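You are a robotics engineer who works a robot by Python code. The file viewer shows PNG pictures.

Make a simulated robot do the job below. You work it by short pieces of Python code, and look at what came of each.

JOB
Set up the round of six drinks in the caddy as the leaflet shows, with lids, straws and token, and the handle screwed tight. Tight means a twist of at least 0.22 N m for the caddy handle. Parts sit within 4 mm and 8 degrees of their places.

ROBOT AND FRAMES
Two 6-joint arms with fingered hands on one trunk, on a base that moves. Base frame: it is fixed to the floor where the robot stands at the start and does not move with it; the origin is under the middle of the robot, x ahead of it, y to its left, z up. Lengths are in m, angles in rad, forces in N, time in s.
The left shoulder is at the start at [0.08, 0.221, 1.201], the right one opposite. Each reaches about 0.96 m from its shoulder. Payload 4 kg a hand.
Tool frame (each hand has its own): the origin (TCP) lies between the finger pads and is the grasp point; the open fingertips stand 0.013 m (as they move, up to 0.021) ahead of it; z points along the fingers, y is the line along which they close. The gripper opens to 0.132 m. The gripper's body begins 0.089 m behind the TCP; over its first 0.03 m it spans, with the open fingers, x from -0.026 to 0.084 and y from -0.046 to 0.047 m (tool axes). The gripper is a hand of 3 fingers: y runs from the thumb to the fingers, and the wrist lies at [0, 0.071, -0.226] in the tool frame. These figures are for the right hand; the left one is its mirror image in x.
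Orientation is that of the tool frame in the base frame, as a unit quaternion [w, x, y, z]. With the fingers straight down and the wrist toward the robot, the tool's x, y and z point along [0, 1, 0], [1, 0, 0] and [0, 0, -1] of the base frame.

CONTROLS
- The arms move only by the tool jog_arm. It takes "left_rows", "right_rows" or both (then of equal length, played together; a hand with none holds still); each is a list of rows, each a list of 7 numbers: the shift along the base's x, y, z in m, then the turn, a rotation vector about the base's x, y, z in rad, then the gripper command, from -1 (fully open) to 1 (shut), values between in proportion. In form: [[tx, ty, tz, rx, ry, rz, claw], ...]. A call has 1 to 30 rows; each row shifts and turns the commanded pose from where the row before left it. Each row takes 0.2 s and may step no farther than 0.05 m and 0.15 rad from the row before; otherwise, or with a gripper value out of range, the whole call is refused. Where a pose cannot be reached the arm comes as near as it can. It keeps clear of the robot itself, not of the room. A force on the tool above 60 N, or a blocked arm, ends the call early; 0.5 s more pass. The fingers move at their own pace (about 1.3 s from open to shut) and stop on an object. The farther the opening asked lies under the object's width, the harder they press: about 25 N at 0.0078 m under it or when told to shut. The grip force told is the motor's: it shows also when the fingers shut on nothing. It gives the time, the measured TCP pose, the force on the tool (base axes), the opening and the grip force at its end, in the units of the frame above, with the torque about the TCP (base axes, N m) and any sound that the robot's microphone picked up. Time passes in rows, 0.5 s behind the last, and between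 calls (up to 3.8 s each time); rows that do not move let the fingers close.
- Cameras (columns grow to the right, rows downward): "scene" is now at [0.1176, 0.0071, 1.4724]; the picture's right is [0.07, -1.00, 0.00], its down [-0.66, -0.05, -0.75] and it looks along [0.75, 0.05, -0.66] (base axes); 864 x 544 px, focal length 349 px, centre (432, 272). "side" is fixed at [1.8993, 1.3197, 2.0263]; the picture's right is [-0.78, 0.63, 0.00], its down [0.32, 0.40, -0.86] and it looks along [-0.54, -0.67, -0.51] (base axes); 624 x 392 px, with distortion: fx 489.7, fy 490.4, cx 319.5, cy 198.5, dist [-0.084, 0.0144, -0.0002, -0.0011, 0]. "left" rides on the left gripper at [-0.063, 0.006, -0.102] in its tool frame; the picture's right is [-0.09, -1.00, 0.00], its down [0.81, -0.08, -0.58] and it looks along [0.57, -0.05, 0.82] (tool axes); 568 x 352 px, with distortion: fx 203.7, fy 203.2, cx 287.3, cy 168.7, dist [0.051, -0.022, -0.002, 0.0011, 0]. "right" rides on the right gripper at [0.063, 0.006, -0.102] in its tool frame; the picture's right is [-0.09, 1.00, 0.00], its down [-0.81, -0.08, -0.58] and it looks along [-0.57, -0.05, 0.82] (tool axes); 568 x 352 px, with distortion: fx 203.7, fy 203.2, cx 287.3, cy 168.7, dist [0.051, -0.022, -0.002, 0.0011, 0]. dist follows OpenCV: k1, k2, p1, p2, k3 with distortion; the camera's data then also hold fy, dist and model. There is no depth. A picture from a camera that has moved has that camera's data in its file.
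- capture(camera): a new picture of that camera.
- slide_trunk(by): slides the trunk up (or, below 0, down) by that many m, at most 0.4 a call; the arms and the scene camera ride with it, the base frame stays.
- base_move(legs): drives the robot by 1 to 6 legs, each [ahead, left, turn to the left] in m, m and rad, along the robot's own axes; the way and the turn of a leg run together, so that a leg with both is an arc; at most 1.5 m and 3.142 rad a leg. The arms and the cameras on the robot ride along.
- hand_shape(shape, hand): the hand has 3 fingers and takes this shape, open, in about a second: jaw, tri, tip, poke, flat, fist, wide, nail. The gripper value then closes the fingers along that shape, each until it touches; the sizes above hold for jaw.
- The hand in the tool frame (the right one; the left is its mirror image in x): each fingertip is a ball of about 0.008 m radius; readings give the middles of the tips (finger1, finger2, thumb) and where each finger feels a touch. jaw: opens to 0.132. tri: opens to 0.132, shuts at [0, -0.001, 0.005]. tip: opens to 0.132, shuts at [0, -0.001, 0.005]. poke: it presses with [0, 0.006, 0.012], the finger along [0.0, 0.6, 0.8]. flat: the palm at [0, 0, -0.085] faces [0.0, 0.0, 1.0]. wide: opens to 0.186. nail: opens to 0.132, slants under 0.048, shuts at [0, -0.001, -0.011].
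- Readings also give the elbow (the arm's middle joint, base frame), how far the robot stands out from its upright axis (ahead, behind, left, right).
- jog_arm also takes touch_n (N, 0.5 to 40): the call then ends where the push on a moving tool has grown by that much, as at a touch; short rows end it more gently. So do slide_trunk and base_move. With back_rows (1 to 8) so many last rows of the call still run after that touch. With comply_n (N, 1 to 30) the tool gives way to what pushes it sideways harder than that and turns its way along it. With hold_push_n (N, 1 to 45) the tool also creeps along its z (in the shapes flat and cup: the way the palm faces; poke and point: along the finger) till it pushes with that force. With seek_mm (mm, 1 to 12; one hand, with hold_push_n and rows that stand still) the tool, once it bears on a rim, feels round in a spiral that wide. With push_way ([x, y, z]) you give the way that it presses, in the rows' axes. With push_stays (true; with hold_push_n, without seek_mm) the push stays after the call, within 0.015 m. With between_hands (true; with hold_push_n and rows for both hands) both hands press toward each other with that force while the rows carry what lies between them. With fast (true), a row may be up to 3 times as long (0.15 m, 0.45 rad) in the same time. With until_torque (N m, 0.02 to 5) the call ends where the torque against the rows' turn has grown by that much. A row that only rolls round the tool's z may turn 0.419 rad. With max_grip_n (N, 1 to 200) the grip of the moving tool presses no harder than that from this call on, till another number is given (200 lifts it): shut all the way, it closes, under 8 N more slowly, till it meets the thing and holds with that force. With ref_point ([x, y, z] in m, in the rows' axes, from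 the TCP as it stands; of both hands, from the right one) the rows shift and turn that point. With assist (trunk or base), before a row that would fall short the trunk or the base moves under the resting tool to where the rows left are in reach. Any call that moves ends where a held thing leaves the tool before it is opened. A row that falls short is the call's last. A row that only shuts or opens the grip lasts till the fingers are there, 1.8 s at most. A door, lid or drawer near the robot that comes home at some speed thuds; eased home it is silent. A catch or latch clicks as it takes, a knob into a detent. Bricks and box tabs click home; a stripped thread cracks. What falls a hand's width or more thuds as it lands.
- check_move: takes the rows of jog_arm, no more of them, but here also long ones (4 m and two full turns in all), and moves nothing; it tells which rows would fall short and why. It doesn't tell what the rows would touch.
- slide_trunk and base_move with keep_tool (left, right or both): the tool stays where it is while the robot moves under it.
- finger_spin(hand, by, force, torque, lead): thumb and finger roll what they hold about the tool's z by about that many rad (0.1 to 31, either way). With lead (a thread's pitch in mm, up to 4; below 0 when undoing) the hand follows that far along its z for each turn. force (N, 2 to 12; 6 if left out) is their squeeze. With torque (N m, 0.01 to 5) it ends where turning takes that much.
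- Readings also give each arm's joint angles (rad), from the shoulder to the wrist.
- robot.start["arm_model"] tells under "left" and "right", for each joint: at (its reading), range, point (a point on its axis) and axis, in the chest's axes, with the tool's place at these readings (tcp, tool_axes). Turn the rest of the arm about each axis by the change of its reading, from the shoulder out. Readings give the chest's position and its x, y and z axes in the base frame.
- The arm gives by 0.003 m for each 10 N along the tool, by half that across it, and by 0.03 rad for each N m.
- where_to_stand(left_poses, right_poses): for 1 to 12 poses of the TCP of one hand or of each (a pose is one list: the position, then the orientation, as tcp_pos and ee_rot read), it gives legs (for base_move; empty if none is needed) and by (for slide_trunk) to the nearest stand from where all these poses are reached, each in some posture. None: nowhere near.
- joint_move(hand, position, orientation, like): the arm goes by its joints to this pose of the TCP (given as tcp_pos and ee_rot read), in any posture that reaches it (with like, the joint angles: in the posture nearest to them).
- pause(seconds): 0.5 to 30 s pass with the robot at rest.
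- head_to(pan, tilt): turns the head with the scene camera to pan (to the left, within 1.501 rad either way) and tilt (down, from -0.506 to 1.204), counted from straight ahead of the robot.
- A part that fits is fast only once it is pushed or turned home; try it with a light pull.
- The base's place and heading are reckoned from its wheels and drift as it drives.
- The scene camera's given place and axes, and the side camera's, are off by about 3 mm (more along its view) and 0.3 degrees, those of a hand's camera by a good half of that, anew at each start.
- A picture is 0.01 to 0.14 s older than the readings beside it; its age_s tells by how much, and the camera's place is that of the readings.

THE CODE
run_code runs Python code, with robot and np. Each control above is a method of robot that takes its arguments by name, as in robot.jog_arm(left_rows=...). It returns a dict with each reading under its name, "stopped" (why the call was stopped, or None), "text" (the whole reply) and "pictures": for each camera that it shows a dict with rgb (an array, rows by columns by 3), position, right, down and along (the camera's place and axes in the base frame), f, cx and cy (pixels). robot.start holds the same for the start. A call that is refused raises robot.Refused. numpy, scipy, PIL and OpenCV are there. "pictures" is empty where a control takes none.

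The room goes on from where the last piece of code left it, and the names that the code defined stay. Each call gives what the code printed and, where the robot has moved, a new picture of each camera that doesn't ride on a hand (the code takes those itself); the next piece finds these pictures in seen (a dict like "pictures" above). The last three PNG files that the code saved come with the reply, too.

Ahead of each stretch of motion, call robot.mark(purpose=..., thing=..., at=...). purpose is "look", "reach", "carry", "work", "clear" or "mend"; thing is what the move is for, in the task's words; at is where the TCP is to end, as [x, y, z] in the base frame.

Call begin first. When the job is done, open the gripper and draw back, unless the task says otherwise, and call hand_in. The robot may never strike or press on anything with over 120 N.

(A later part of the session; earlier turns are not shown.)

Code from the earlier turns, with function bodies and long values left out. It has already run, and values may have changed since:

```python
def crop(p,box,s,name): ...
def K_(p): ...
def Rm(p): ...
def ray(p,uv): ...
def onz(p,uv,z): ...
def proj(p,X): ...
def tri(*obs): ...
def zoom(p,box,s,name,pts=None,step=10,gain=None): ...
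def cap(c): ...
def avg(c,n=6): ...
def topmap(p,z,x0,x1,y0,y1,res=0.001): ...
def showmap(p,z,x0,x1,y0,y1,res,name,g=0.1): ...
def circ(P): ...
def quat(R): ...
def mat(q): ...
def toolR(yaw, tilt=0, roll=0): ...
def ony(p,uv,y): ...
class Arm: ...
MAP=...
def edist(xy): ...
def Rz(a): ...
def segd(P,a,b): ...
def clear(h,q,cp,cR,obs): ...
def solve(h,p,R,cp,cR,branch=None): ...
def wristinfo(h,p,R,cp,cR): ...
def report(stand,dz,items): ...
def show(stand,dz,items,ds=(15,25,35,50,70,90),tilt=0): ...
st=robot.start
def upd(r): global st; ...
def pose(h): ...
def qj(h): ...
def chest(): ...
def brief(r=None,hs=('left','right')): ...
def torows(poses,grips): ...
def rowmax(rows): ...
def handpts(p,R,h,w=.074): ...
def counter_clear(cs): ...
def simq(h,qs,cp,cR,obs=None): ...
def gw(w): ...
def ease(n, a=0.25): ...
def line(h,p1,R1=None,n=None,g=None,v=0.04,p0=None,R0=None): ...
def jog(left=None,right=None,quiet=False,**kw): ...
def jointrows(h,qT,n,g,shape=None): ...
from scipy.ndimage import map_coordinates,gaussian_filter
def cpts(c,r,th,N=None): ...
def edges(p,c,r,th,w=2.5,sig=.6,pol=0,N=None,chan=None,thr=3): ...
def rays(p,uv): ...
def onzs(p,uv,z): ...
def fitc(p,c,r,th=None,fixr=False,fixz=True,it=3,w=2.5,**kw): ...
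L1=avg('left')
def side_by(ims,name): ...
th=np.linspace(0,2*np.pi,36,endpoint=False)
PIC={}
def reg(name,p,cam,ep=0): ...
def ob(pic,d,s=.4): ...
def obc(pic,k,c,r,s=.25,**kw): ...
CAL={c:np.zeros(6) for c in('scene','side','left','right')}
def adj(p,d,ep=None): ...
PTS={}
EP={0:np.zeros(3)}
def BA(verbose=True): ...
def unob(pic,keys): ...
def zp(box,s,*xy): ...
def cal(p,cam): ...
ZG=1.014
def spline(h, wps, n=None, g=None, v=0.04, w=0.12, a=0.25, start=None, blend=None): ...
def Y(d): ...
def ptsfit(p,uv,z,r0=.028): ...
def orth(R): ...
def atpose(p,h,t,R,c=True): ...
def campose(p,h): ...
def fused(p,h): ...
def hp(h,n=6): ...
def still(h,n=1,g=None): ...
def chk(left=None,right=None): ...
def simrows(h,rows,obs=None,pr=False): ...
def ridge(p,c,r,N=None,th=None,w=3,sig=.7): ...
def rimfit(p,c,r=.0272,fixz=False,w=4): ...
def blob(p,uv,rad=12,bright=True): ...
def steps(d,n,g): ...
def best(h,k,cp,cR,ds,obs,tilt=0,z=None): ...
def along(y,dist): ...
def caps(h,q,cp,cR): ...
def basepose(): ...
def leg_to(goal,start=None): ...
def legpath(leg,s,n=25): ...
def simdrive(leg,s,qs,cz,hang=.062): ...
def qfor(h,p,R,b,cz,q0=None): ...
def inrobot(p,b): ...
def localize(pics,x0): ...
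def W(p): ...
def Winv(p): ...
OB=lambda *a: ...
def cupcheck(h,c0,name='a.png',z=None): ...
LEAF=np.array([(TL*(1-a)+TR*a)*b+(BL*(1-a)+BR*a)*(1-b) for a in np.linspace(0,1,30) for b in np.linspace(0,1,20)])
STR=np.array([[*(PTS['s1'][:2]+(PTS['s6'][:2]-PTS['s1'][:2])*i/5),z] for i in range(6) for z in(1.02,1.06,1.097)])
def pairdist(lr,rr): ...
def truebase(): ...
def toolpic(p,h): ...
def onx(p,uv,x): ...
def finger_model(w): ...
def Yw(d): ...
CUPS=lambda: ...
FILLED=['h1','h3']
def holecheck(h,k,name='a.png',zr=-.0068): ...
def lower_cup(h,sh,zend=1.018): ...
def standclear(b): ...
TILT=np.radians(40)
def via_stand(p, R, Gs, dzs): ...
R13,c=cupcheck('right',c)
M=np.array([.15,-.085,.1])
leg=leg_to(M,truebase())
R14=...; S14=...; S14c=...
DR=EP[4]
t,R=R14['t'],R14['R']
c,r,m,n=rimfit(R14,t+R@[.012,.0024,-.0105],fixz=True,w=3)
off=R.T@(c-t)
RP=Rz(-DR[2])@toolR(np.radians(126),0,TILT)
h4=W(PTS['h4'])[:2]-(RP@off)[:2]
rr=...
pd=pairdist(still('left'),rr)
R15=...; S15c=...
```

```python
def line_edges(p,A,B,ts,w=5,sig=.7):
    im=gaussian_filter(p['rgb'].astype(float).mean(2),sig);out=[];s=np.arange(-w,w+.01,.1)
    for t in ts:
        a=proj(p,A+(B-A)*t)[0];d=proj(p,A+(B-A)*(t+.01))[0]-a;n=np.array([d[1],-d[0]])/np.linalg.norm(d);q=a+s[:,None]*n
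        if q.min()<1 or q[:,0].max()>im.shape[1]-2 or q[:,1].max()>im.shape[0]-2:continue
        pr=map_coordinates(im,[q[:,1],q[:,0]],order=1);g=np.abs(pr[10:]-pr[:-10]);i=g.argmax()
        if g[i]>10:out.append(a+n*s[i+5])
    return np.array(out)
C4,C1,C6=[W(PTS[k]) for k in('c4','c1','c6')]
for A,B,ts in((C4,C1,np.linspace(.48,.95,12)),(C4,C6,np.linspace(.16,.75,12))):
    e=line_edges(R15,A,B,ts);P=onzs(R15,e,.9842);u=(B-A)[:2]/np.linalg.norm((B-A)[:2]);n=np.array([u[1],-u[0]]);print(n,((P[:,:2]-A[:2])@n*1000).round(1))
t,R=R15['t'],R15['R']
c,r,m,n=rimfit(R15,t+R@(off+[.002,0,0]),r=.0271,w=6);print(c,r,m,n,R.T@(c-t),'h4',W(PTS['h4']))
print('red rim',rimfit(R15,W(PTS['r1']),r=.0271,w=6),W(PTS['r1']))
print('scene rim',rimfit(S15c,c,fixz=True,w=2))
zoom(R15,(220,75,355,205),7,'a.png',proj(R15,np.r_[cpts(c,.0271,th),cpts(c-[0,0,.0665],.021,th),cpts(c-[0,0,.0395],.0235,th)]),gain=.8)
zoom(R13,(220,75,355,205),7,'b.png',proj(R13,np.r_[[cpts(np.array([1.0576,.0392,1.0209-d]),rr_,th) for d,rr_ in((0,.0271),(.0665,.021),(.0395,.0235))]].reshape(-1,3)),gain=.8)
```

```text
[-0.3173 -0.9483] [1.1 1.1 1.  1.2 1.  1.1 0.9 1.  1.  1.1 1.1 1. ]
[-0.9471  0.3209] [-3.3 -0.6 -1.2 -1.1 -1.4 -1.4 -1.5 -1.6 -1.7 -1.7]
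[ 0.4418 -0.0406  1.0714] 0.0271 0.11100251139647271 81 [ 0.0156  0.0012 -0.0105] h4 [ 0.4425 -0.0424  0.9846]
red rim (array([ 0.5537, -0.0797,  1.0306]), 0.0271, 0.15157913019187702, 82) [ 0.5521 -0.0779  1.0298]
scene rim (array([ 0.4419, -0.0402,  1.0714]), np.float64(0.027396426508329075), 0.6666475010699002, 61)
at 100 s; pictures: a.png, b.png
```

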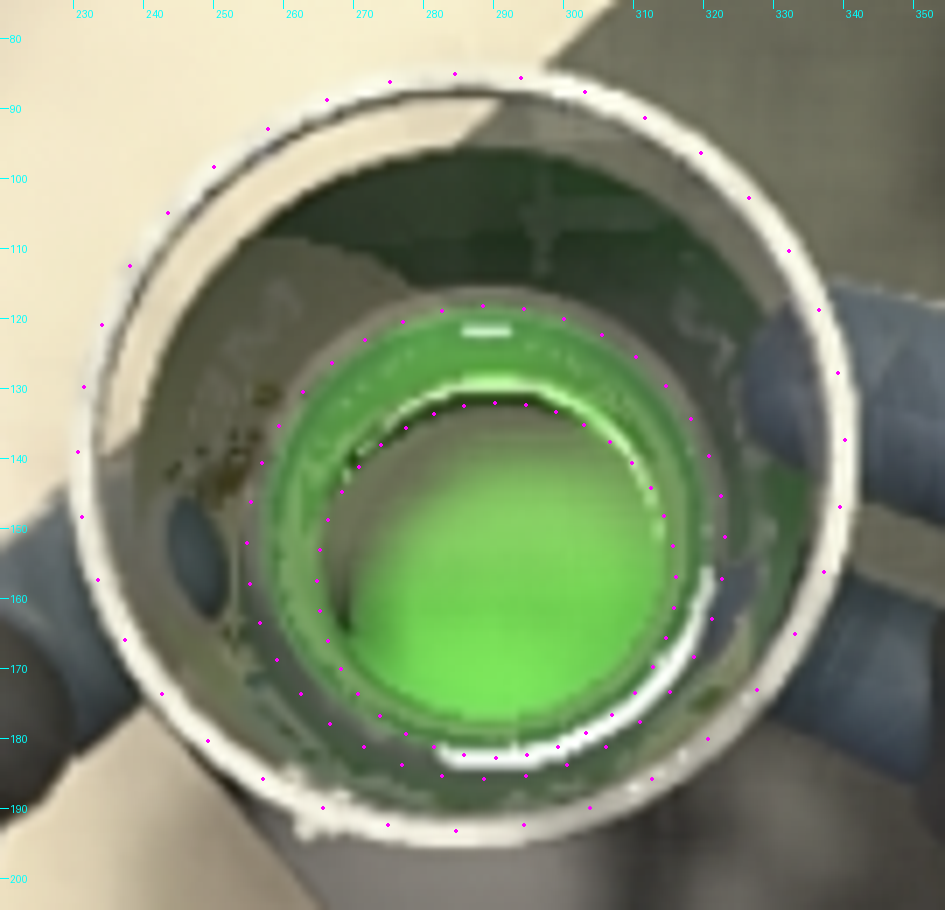

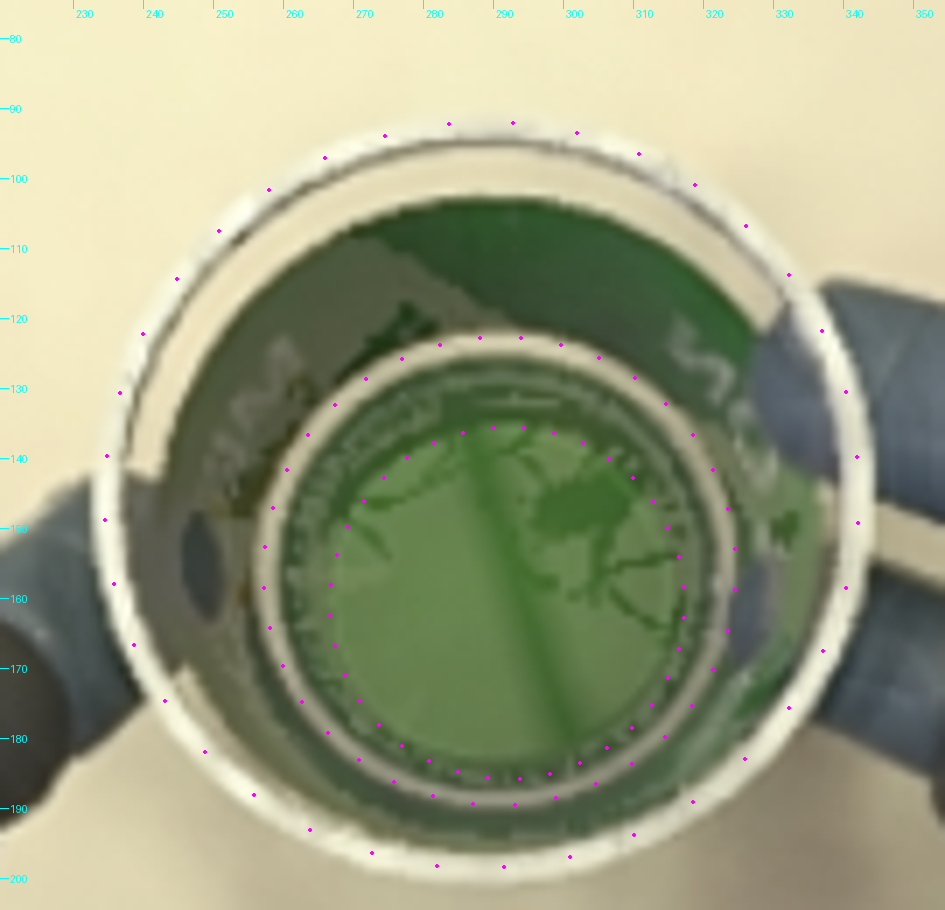

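```python
lower_cup('right',[.0005,-.0035],zend=1.006)
p=hp('right');zoom(p,(150,30,500,300),3.2,'a.png',step=20,gain=.7)
print(rimfit(p,W([*PTS['h4'][:2],1.029]),r=.0271,w=6))
```

```text
t 102.7 stopped: stopped in row 9 (right hand): the force on the tool changed by as much as was asked; the commanded pose now lies on the row's line, as far along as the tool got | base [0.1154, -0.0777, 0.065] chest z 1.5771
  right [0.4389, -0.0451, 1.0109] yaw 124.0 z [ 0.536  0.36  -0.764] F [0.5, -0.3, -0.1] T [-0.04, 0.03, -0.05] w 0.0437 g 11.7 q [-0.56  -0.529  2.063 -2.307  1.004 -2.073]
  + right_touch [[0.0111, 0.0247, 0.0046], [-0.0098, 0.022, 0.0058], [0.0017, -0.023, 0.0043]]
  + right joints allow a turn about the tool's z of [1.047, -1.047]
  + stopped in row 9 (right hand) the force on the tool changed by as much as was asked; the commanded pose now lies on the row's line, as far along as the tool got
(array([ 0.4432, -0.0439,  1.0296]), 0.0271, 0.10024925479404714, 90)
at 103 s; pictures: scene, side, a.png
```

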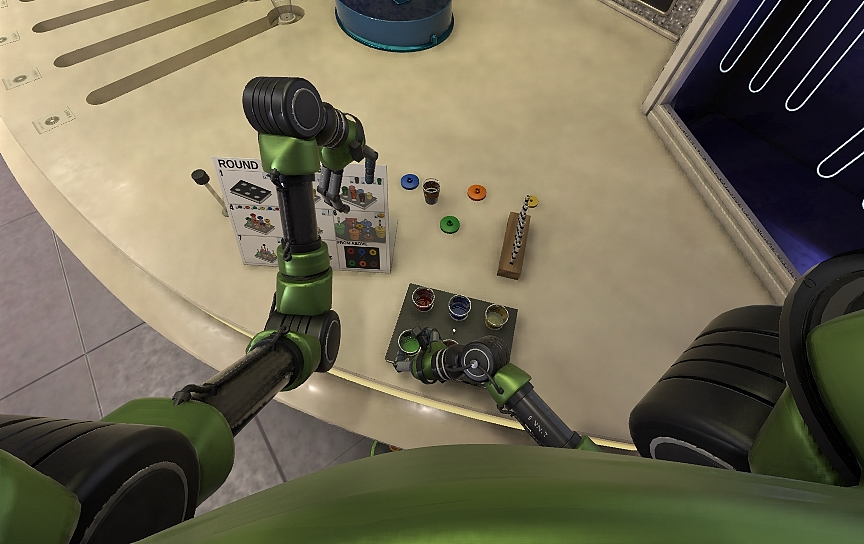

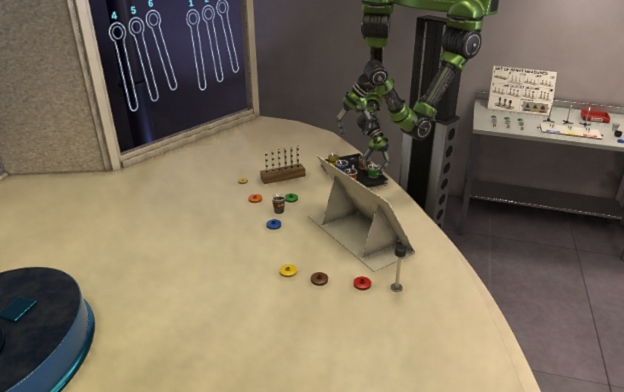

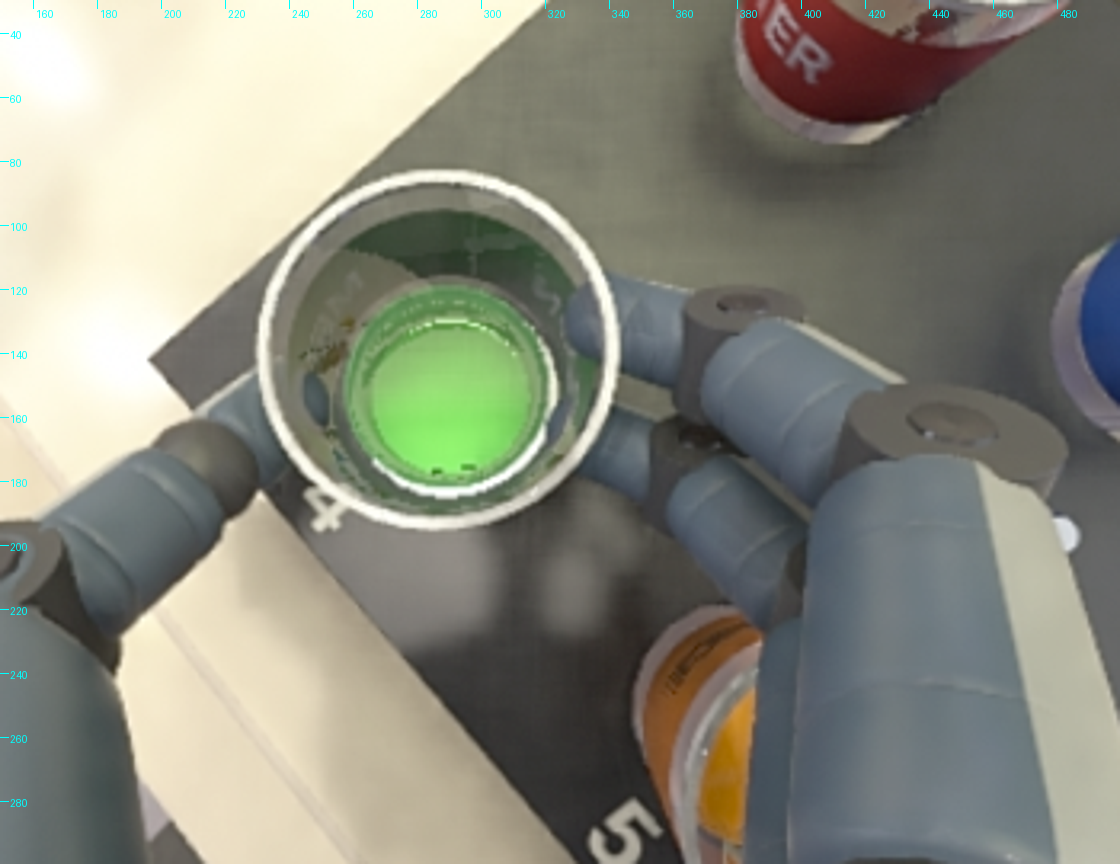

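```python
FILLED.append('h4')
pr,Rr=pose('right');g=gw(.060)
pb=W([*PTS['brown'][:2],ZG])-Yw(48)@[0,.002,0]
rr=still('right',1,g)+spline('right',[(pr+[0,0,.10],None),(W([.66,-.11,1.15]),Rz(-DR[2])@toolR(np.radians(85),0,.33)),(pb+[0,0,.14],Yw(48))],g=g,v=.045,w=.13,blend=.06)
for i in range(6,len(rr)):rr[i][6]=gw(.082)
simrows('right',rr,obs=OB(LEAF,STR));pd=pairdist(still('left'),rr);print(pd)
cp,cR=chest();cp2=cp-[0,0,.14]
for h,q in(('left',qj('left')),('right',qfor('right',pb,Yw(48),basepose(),cp2[2],q0=[-.1,.9,.8,-2.7,1.1,-.7])[0])):
    print(h,q.round(2),clear(h,q,cp2,cR,OB(LEAF,STR,CUPS())))
if pd>.03 and chk(None,rr):
    robot.mark(purpose='reach',thing='brown cup',at=pb.tolist())
    jog(right=rr)
    p=hp('right');c,r,m,n=rimfit(p,W([*PTS['brown'][:2],1.0205]),fixz=True,w=4);print(c,r,m,n,p['t'])
    zoom(p,(0,0,568,352),2.2,'a.png',proj(p,cpts(c,r,th)),step=50)
    S16=avg('scene');zoom(S16,(370,270,540,405),7,'b.png',gain=.7)
```

```text
right 20 rows (np.float64(0.043), np.float64(0.123)) joint margin 0.15 clear 0.044 ikerr 0.0000 arm low 1.140 [-0.12  1.    0.6  -2.7   1.05 -0.73]
0.06
left [-0.2   0.49  2.02  0.37 -1.87  2.81] 0.10225028226659386
right [-0.12  0.99  0.62 -2.7   1.06 -0.73] 0.11216579684336646
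t 108.9 stopped: None | base [0.1154, -0.0777, 0.065] chest z 1.579
  right [0.9222, -0.1196, 1.1549] yaw 46.3 z [ 0.     0.006 -1.   ] F [0.7, -0.9, 0.7] T [-0.01, 0.02, 0.0] w 0.0801 g 0.0 q [-0.115  0.96   0.684 -2.698  1.084 -0.721]
  + right joints allow a turn about the tool's z of [0.175, -0.349]
[ 0.9191 -0.1194  1.0205] 0.027418056355935395 0.19831785830114712 56 [ 0.9209 -0.1196  1.1543]
at 109 s; pictures: scene, side, a.png, b.png
```

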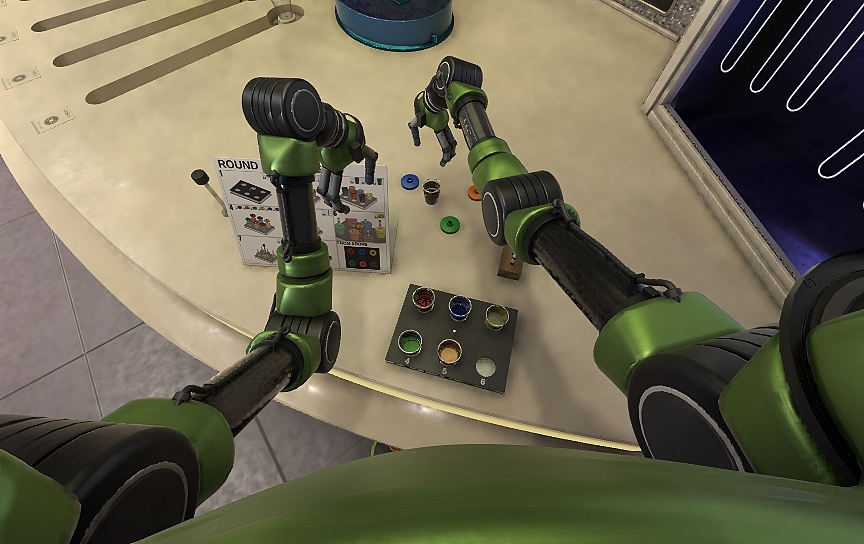

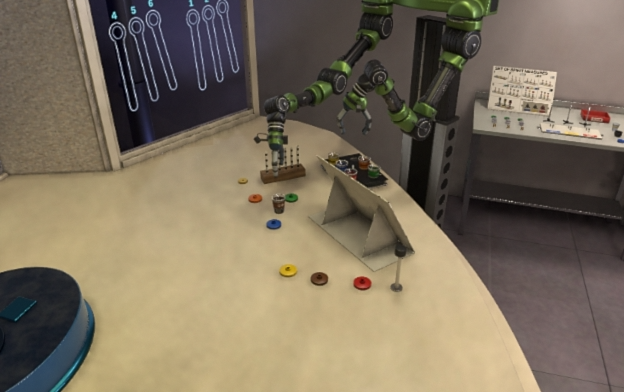

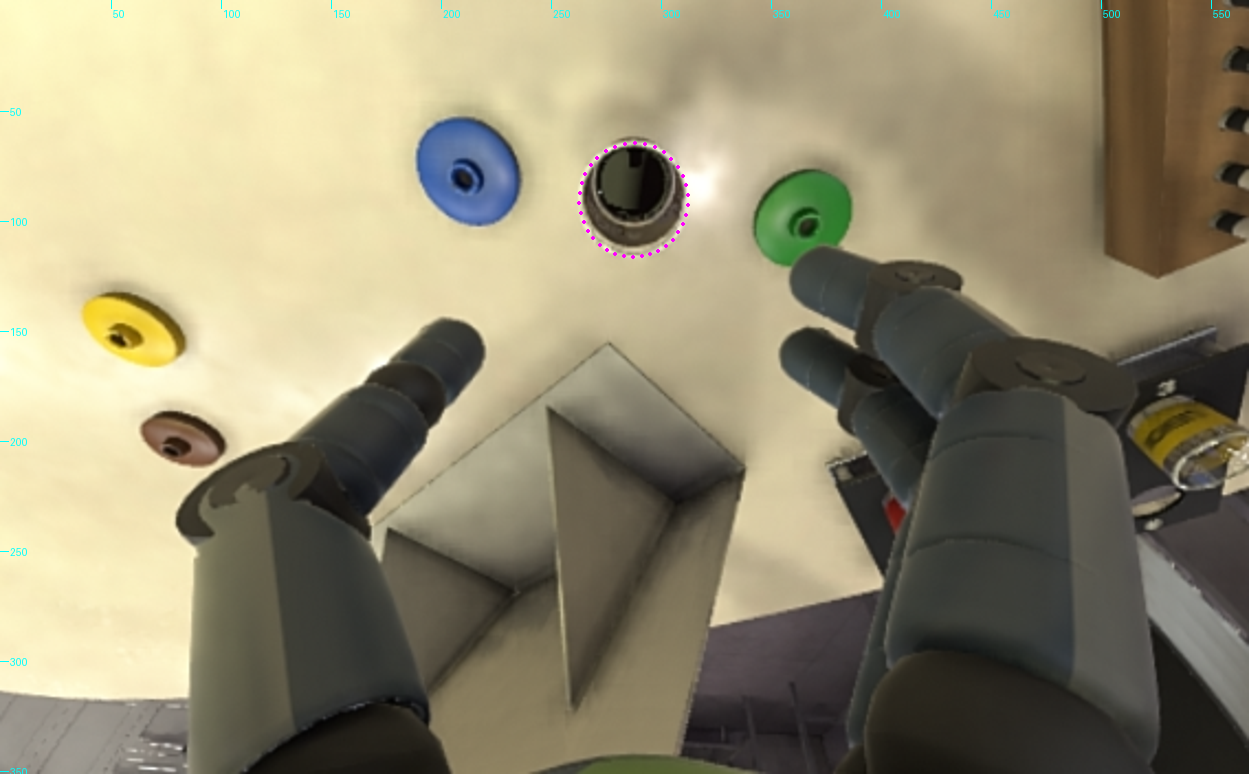

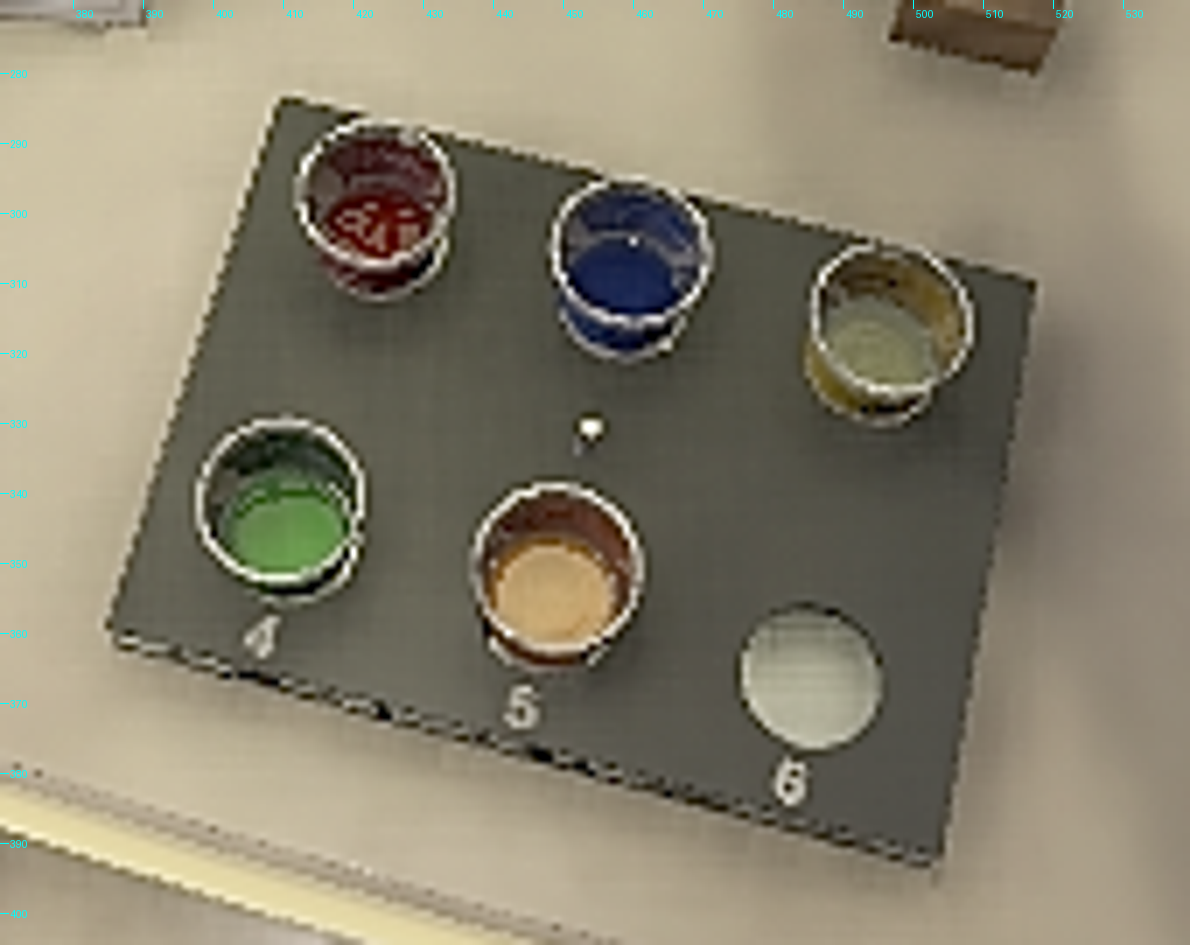

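```python
R16=p
upd(robot.slide_trunk(by=-.14));brief(hs=['right'])
R17,c=cupcheck('right',c)
d=c-R17['t']-R17['R']@[-.001,.0025,0];print(d)
```

```text
t 111.2 stopped: None | base [0.1154, -0.0777, 0.065] chest z 1.4383
  right [0.9202, -0.1197, 1.0148] yaw 46.3 z [ 0.     0.006 -1.   ] F [0.1, -0.1, -0.5] T [-0.01, 0.03, -0.01] w 0.0801 g 0.0 q [-0.117  0.96   0.686 -2.7    1.086 -0.719]
rim [ 0.9185 -0.1201  1.0205] 0.0278 0.13 49 free z [ 0.9195 -0.1213  1.0228] tool [-0.001   0.0012 -0.0057] tcp [ 0.9201 -0.1199  1.0148]
[0.0009 0.0009 0.0057]
at 111 s; pictures: scene, side, a.png
```

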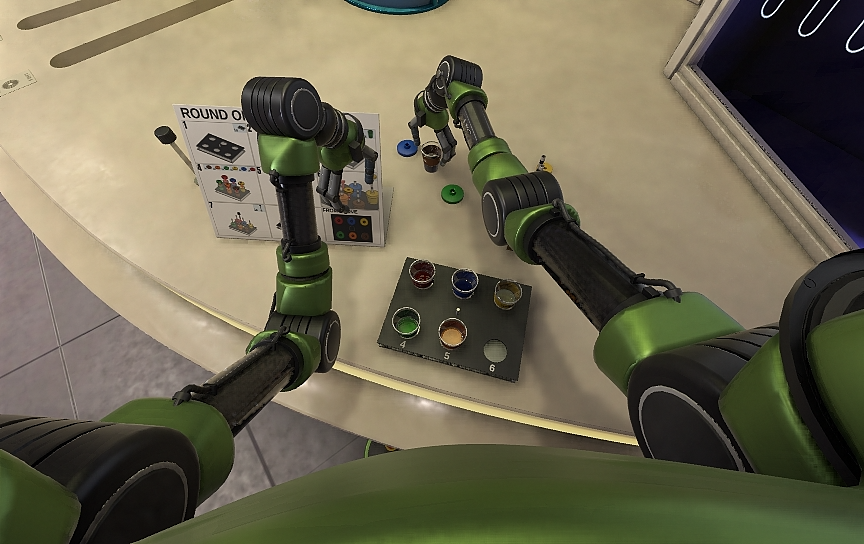

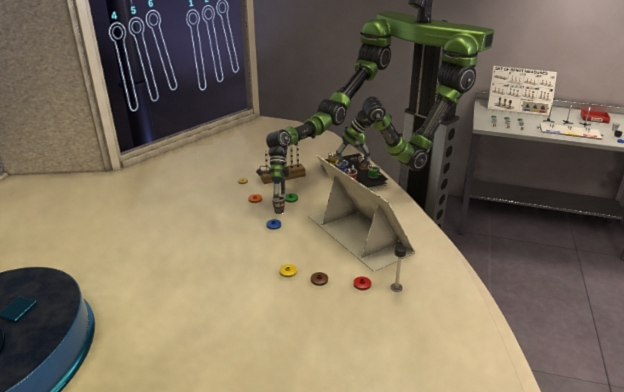

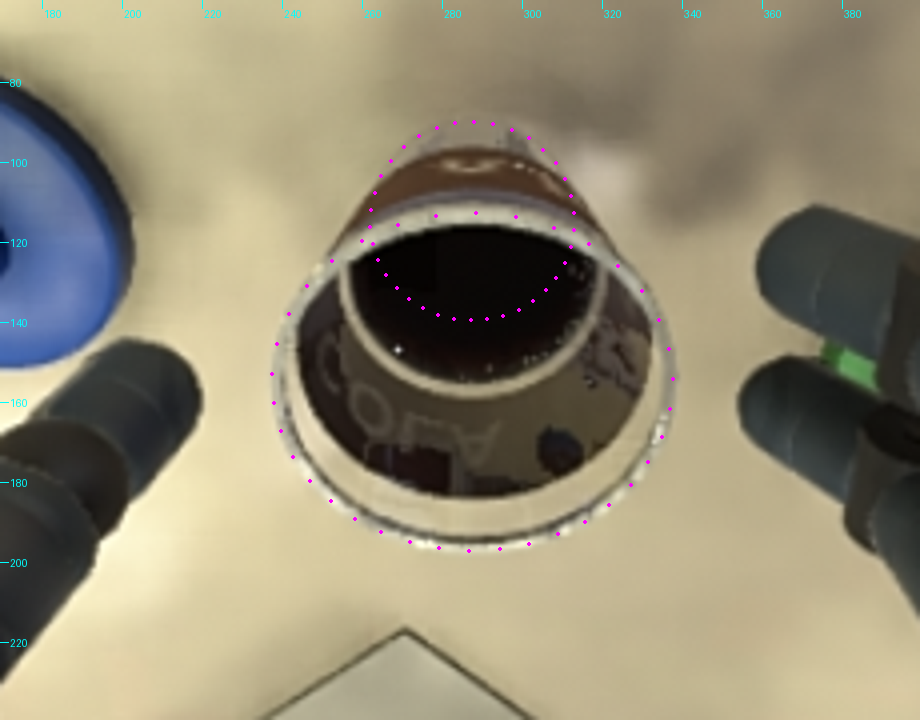

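```python
jog(right=still('right',1,1.),max_grip_n=12)
h6=W(PTS['h6'])[:2]-(Yw(57)@[-.0005,.002,0])[:2]
robot.mark(purpose='carry',thing='brown cup',at=[*h6,1.022])
assert st['right_width']>.035
upd(robot.slide_trunk(by=.14));brief(hs=['right'])
rr=spline('right',[(W([.54,-.20,1.12]),Yw(52)),([*h6,1.105],Yw(57)),([*h6,1.063],None)],v=.04,blend=.04)
simrows('right',rr,obs=OB(LEAF,STR));pd=pairdist(still('left'),rr);print(pd)
if pd>.03 and chk(None,rr):
    jog(right=rr)
    R18,sh=holecheck('right','h6')
```

```text
t 113.2 stopped: None | base [0.1154, -0.0777, 0.065] chest z 1.4382
  right [0.9213, -0.1197, 1.014] yaw 46.3 z [-0.     0.004 -1.   ] F [-0.7, 0.0, -0.6] T [-0.01, -0.01, 0.03] w 0.0448 g 12.0 q [-0.117  0.962  0.682 -2.698  1.084 -0.721]
  + left_mean force [0.03, -0.02, 0.05]
  + right_mean force [0.02, -0.28, -0.09]
  + right_touch [[0.0091, 0.0256, 0.0045], [-0.0092, 0.0251, 0.0052], [-0.0002, -0.023, 0.003]]
  + right joints allow a turn about the tool's z of [0.175, -0.349]
t 115.6 stopped: None | base [0.1154, -0.0777, 0.065] chest z 1.5758
  right [0.9218, -0.1198, 1.1534] yaw 46.3 z [-0.     0.004 -1.   ] F [0.0, 0.3, -0.7] T [0.02, 0.0, -0.01] w 0.0444 g 11.9 q [-0.117  0.958  0.698 -2.702  1.094 -0.714]
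  + right_touch [[0.0091, 0.026, 0.0049], [-0.0097, 0.0249, 0.0053], [-0.0001, -0.0227, 0.0031]]
right 20 rows (np.float64(0.037), np.float64(0.027)) joint margin 0.03 clear 0.090 ikerr 0.0000 arm low 1.139 [-0.09 -0.67  2.44 -2.64  1.28 -0.83]
0.108
t 120.7 stopped: None | base [0.1154, -0.0777, 0.065] chest z 1.5737
  right [0.3843, -0.215, 1.0637] yaw 54.5 z [-0.004  0.001 -1.   ] F [-0.2, -0.4, -0.4] T [-0.02, 0.0, 0.01] w 0.0444 g 12.4 q [-0.087 -0.672  2.443 -2.639  1.283 -0.822]
  + right_touch [[0.0099, 0.0247, 0.0035], [-0.009, 0.0245, 0.0035], [0.0001, -0.0239, 0.0035]]
  + right joints allow a turn about the tool's z of [0.175, -0.873]
rim [ 0.383  -0.2158  1.0701] 0.0271 0.19 72 tool [-0.0001  0.0016 -0.0068]
hole [ 0.3854 -0.2176  0.9851] 0.14 50 map [ 0.3835 -0.2167  0.9851] shift [ 0.0024 -0.0018]
at 121 s; pictures: scene, side, a.png
```

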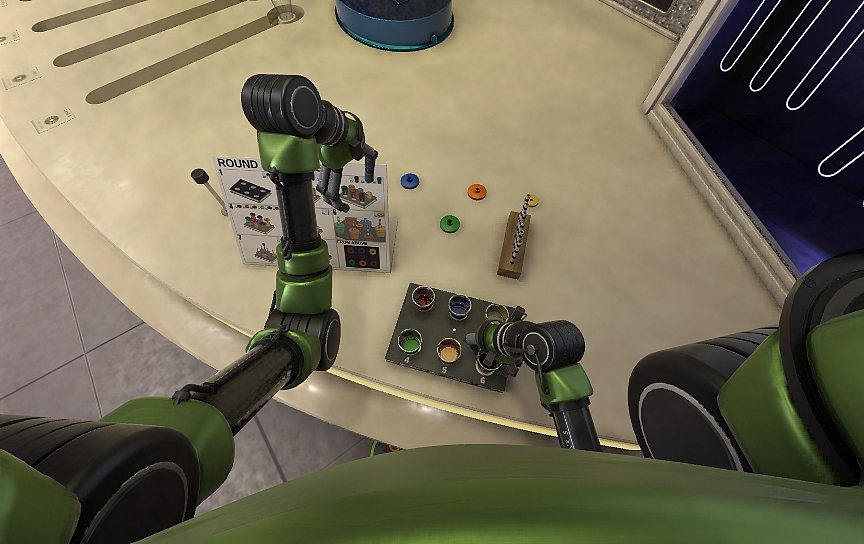

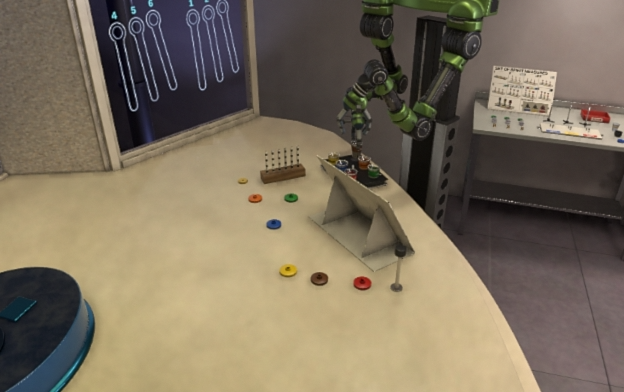

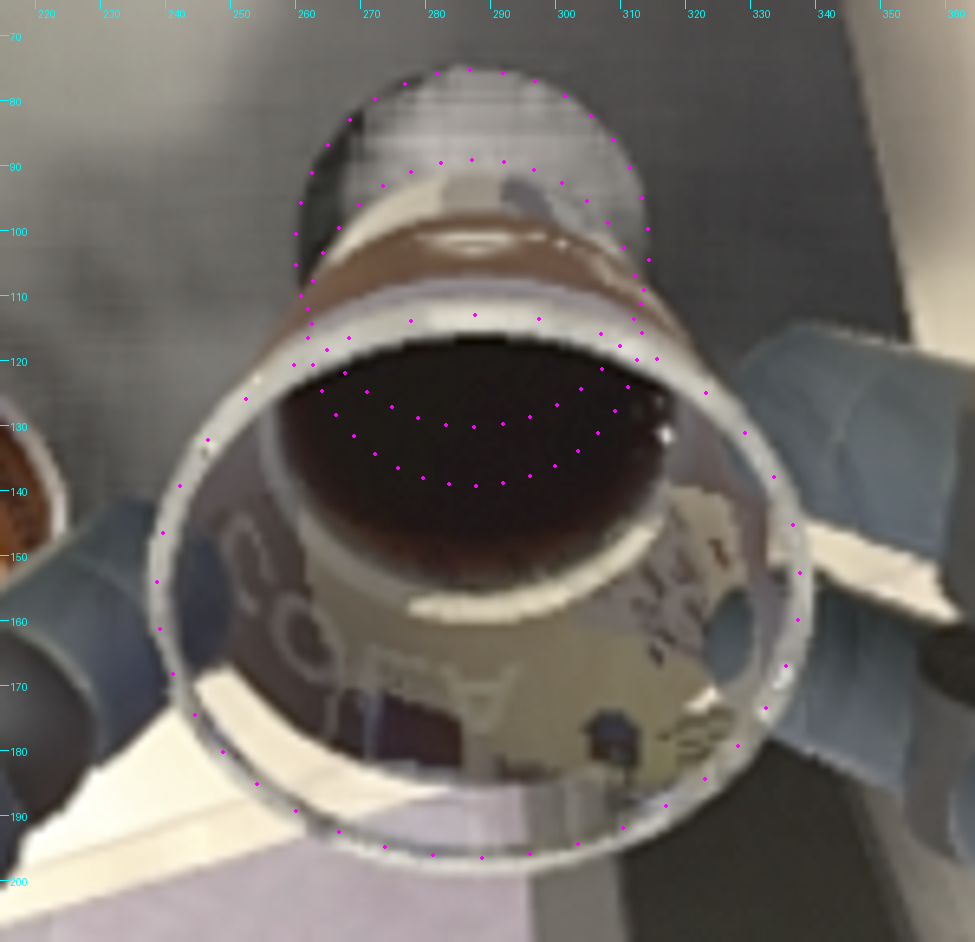

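```python
lower_cup('right',sh*1.15)
p=hp('right');print(rimfit(p,W([*PTS['h6'][:2],1.029]),r=.0271,w=6))
ims=[]
for pp,k,box,s,Wf in((R16,'blid',(180,45,245,110),10,W),(adj(L1,CAL['left']+PIC['L1']['d']),'rlid',(482,72,555,137),10,lambda x:x)):
    c0=Wf(PTS[k]);cb,rb,m,e=fitc(pp,c0,.0045,w=2);print('hole',cb,rb,m)
    c1,r1,m,e=fitc(pp,[*c0[:2],.961],.030,w=3);print('top',c1,r1,m)
    ims.append(zoom(pp,box,s,None,proj(pp,np.r_[cpts([*cb[:2],.954],.0305,th),cpts([*cb[:2],.961],.0305,th),cpts([*cb[:2],.9685],.0075,th[::2]),cpts([*cb[:2],.9685],.0042,th[::2])]),gain=.7))
side_by(ims,'a.png')
```

```text
t 123.3 stopped: stopped in row 9 (right hand): the force on the tool changed by as much as was asked; the commanded pose now lies on the row's line, as far along as the tool got | base [0.1154, -0.0777, 0.065] chest z 1.5736
  right [0.3883, -0.2164, 1.0227] yaw 54.5 z [-0.004  0.001 -1.   ] F [0.2, 0.2, 1.1] T [-0.04, 0.01, -0.01] w 0.0446 g 12.4 q [-0.07  -0.667  2.323 -2.613  1.19  -0.899]
  + right_touch [[0.0096, 0.0253, 0.0041], [-0.0089, 0.0244, 0.0036], [0.0004, -0.0234, 0.0034]]
  + right joints allow a turn about the tool's z of [0.175, -1.047]
  + stopped in row 9 (right hand) the force on the tool changed by as much as was asked; the commanded pose now lies on the row's line, as far along as the tool got
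(array([ 0.3859, -0.2182,  1.0306]), 0.0271, 0.1616551568476947, 72)
hole [ 0.9955 -0.0525  0.9693] 0.005931971767065839 0.24337201146581044
top [ 0.9945 -0.0545  0.961 ] 0.03098571902587845 0.4515835479795699
hole [1.     0.4399 0.9685] 0.0050753043399678135 0.20502191440461726
top [0.9975 0.4408 0.961 ] 0.02964793192561324 0.10035768427534703
at 123 s; pictures: scene, side, a.png
```

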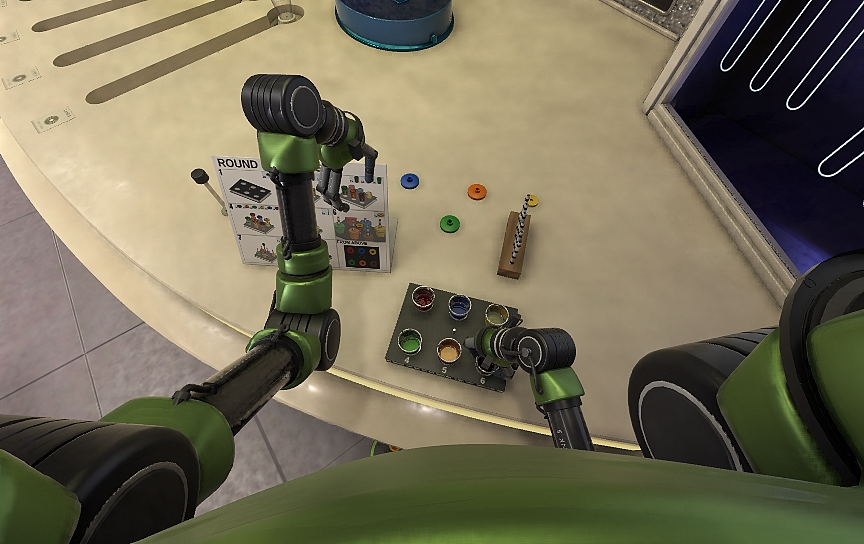

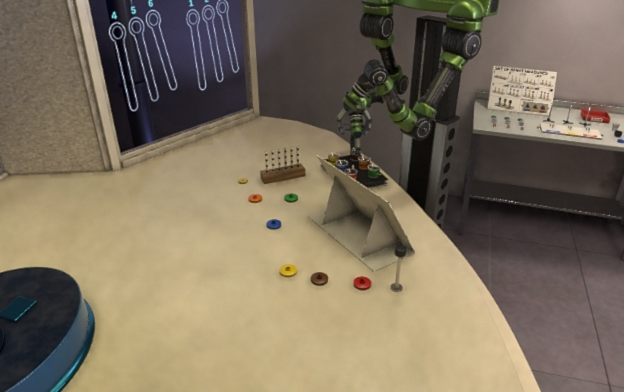

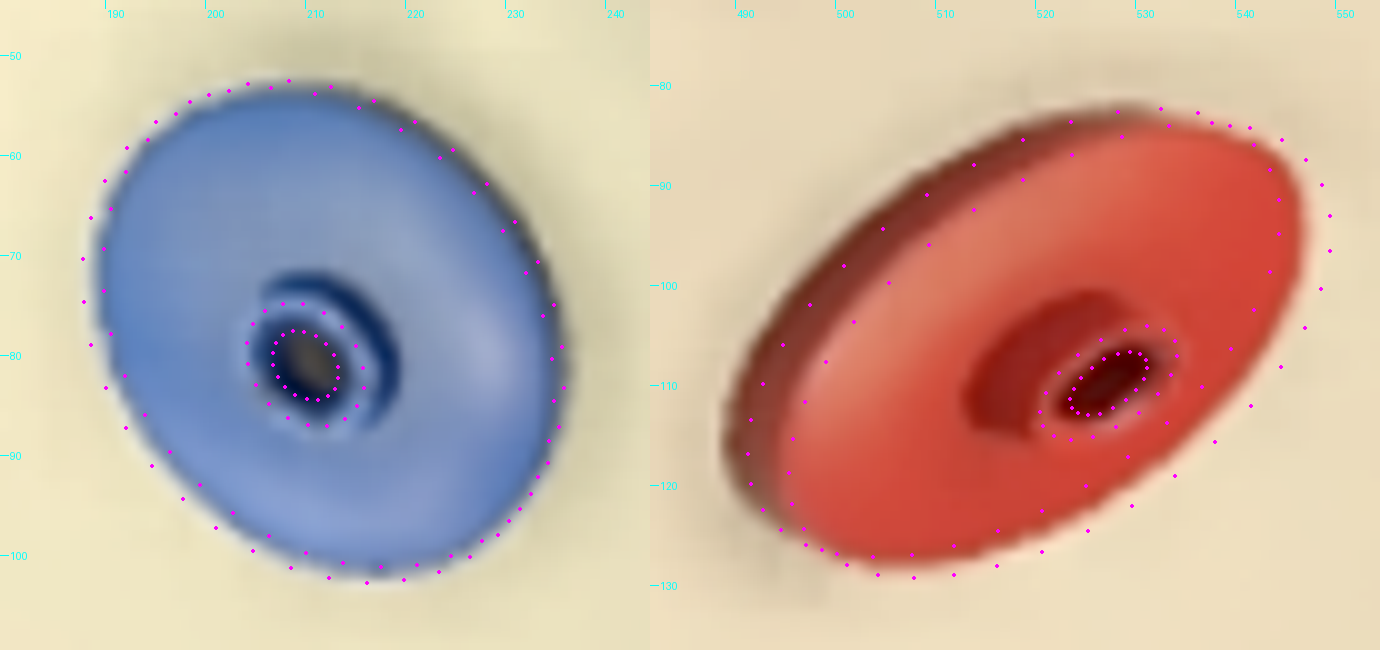

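```python
FILLED.append('h6')
pr,Rr=pose('right');g=gw(.060)
pgl=W(PTS['glid'])
rr=still('right',1,g)+spline('right',[(pr+[0,0,.058],None),([pgl[0]-.03,pgl[1],1.08],Yw(47)),([pgl[0],pgl[1],1.01],Yw(47))],g=g,v=.045,blend=.04)
simrows('right',rr,obs=OB(LEAF,STR));pd=pairdist(still('left'),rr);print(pd)
if pd>.03 and chk(None,rr):
    robot.mark(purpose='reach',thing='green lid',at=[pgl[0],pgl[1],.975])
    jog(right=rr)
    R19=hp('right');S19=avg('scene')
    zoom(R19,(0,0,568,352),2.2,'a.png',step=50);zoom(R19,(235,70,345,180),10,'b.png',gain=.7)
    zoom(S19,(370,270,540,405),7,'c.png',gain=.7)
```

```text
right 17 rows (np.float64(0.041), np.float64(0.017)) joint margin 0.11 clear 0.081 ikerr 0.0000 arm low 1.137 [-0.07  0.54  1.03 -2.67  1.04 -0.78]
0.14
t 128.1 stopped: None | base [0.1154, -0.0777, 0.065] chest z 1.5741
  right [0.8171, -0.1709, 1.0093] yaw 45.6 z [ 0.004 -0.002 -1.   ] F [0.8, 0.6, -1.2] T [0.01, 0.0, -0.02] w 0.0592 g 0.0 q [-0.063  0.52   1.066 -2.669  1.049 -0.794]
  + right joints allow a turn about the tool's z of [0.175, -1.047]
at 128 s; pictures: scene, side, a.png, b.png, c.png
```

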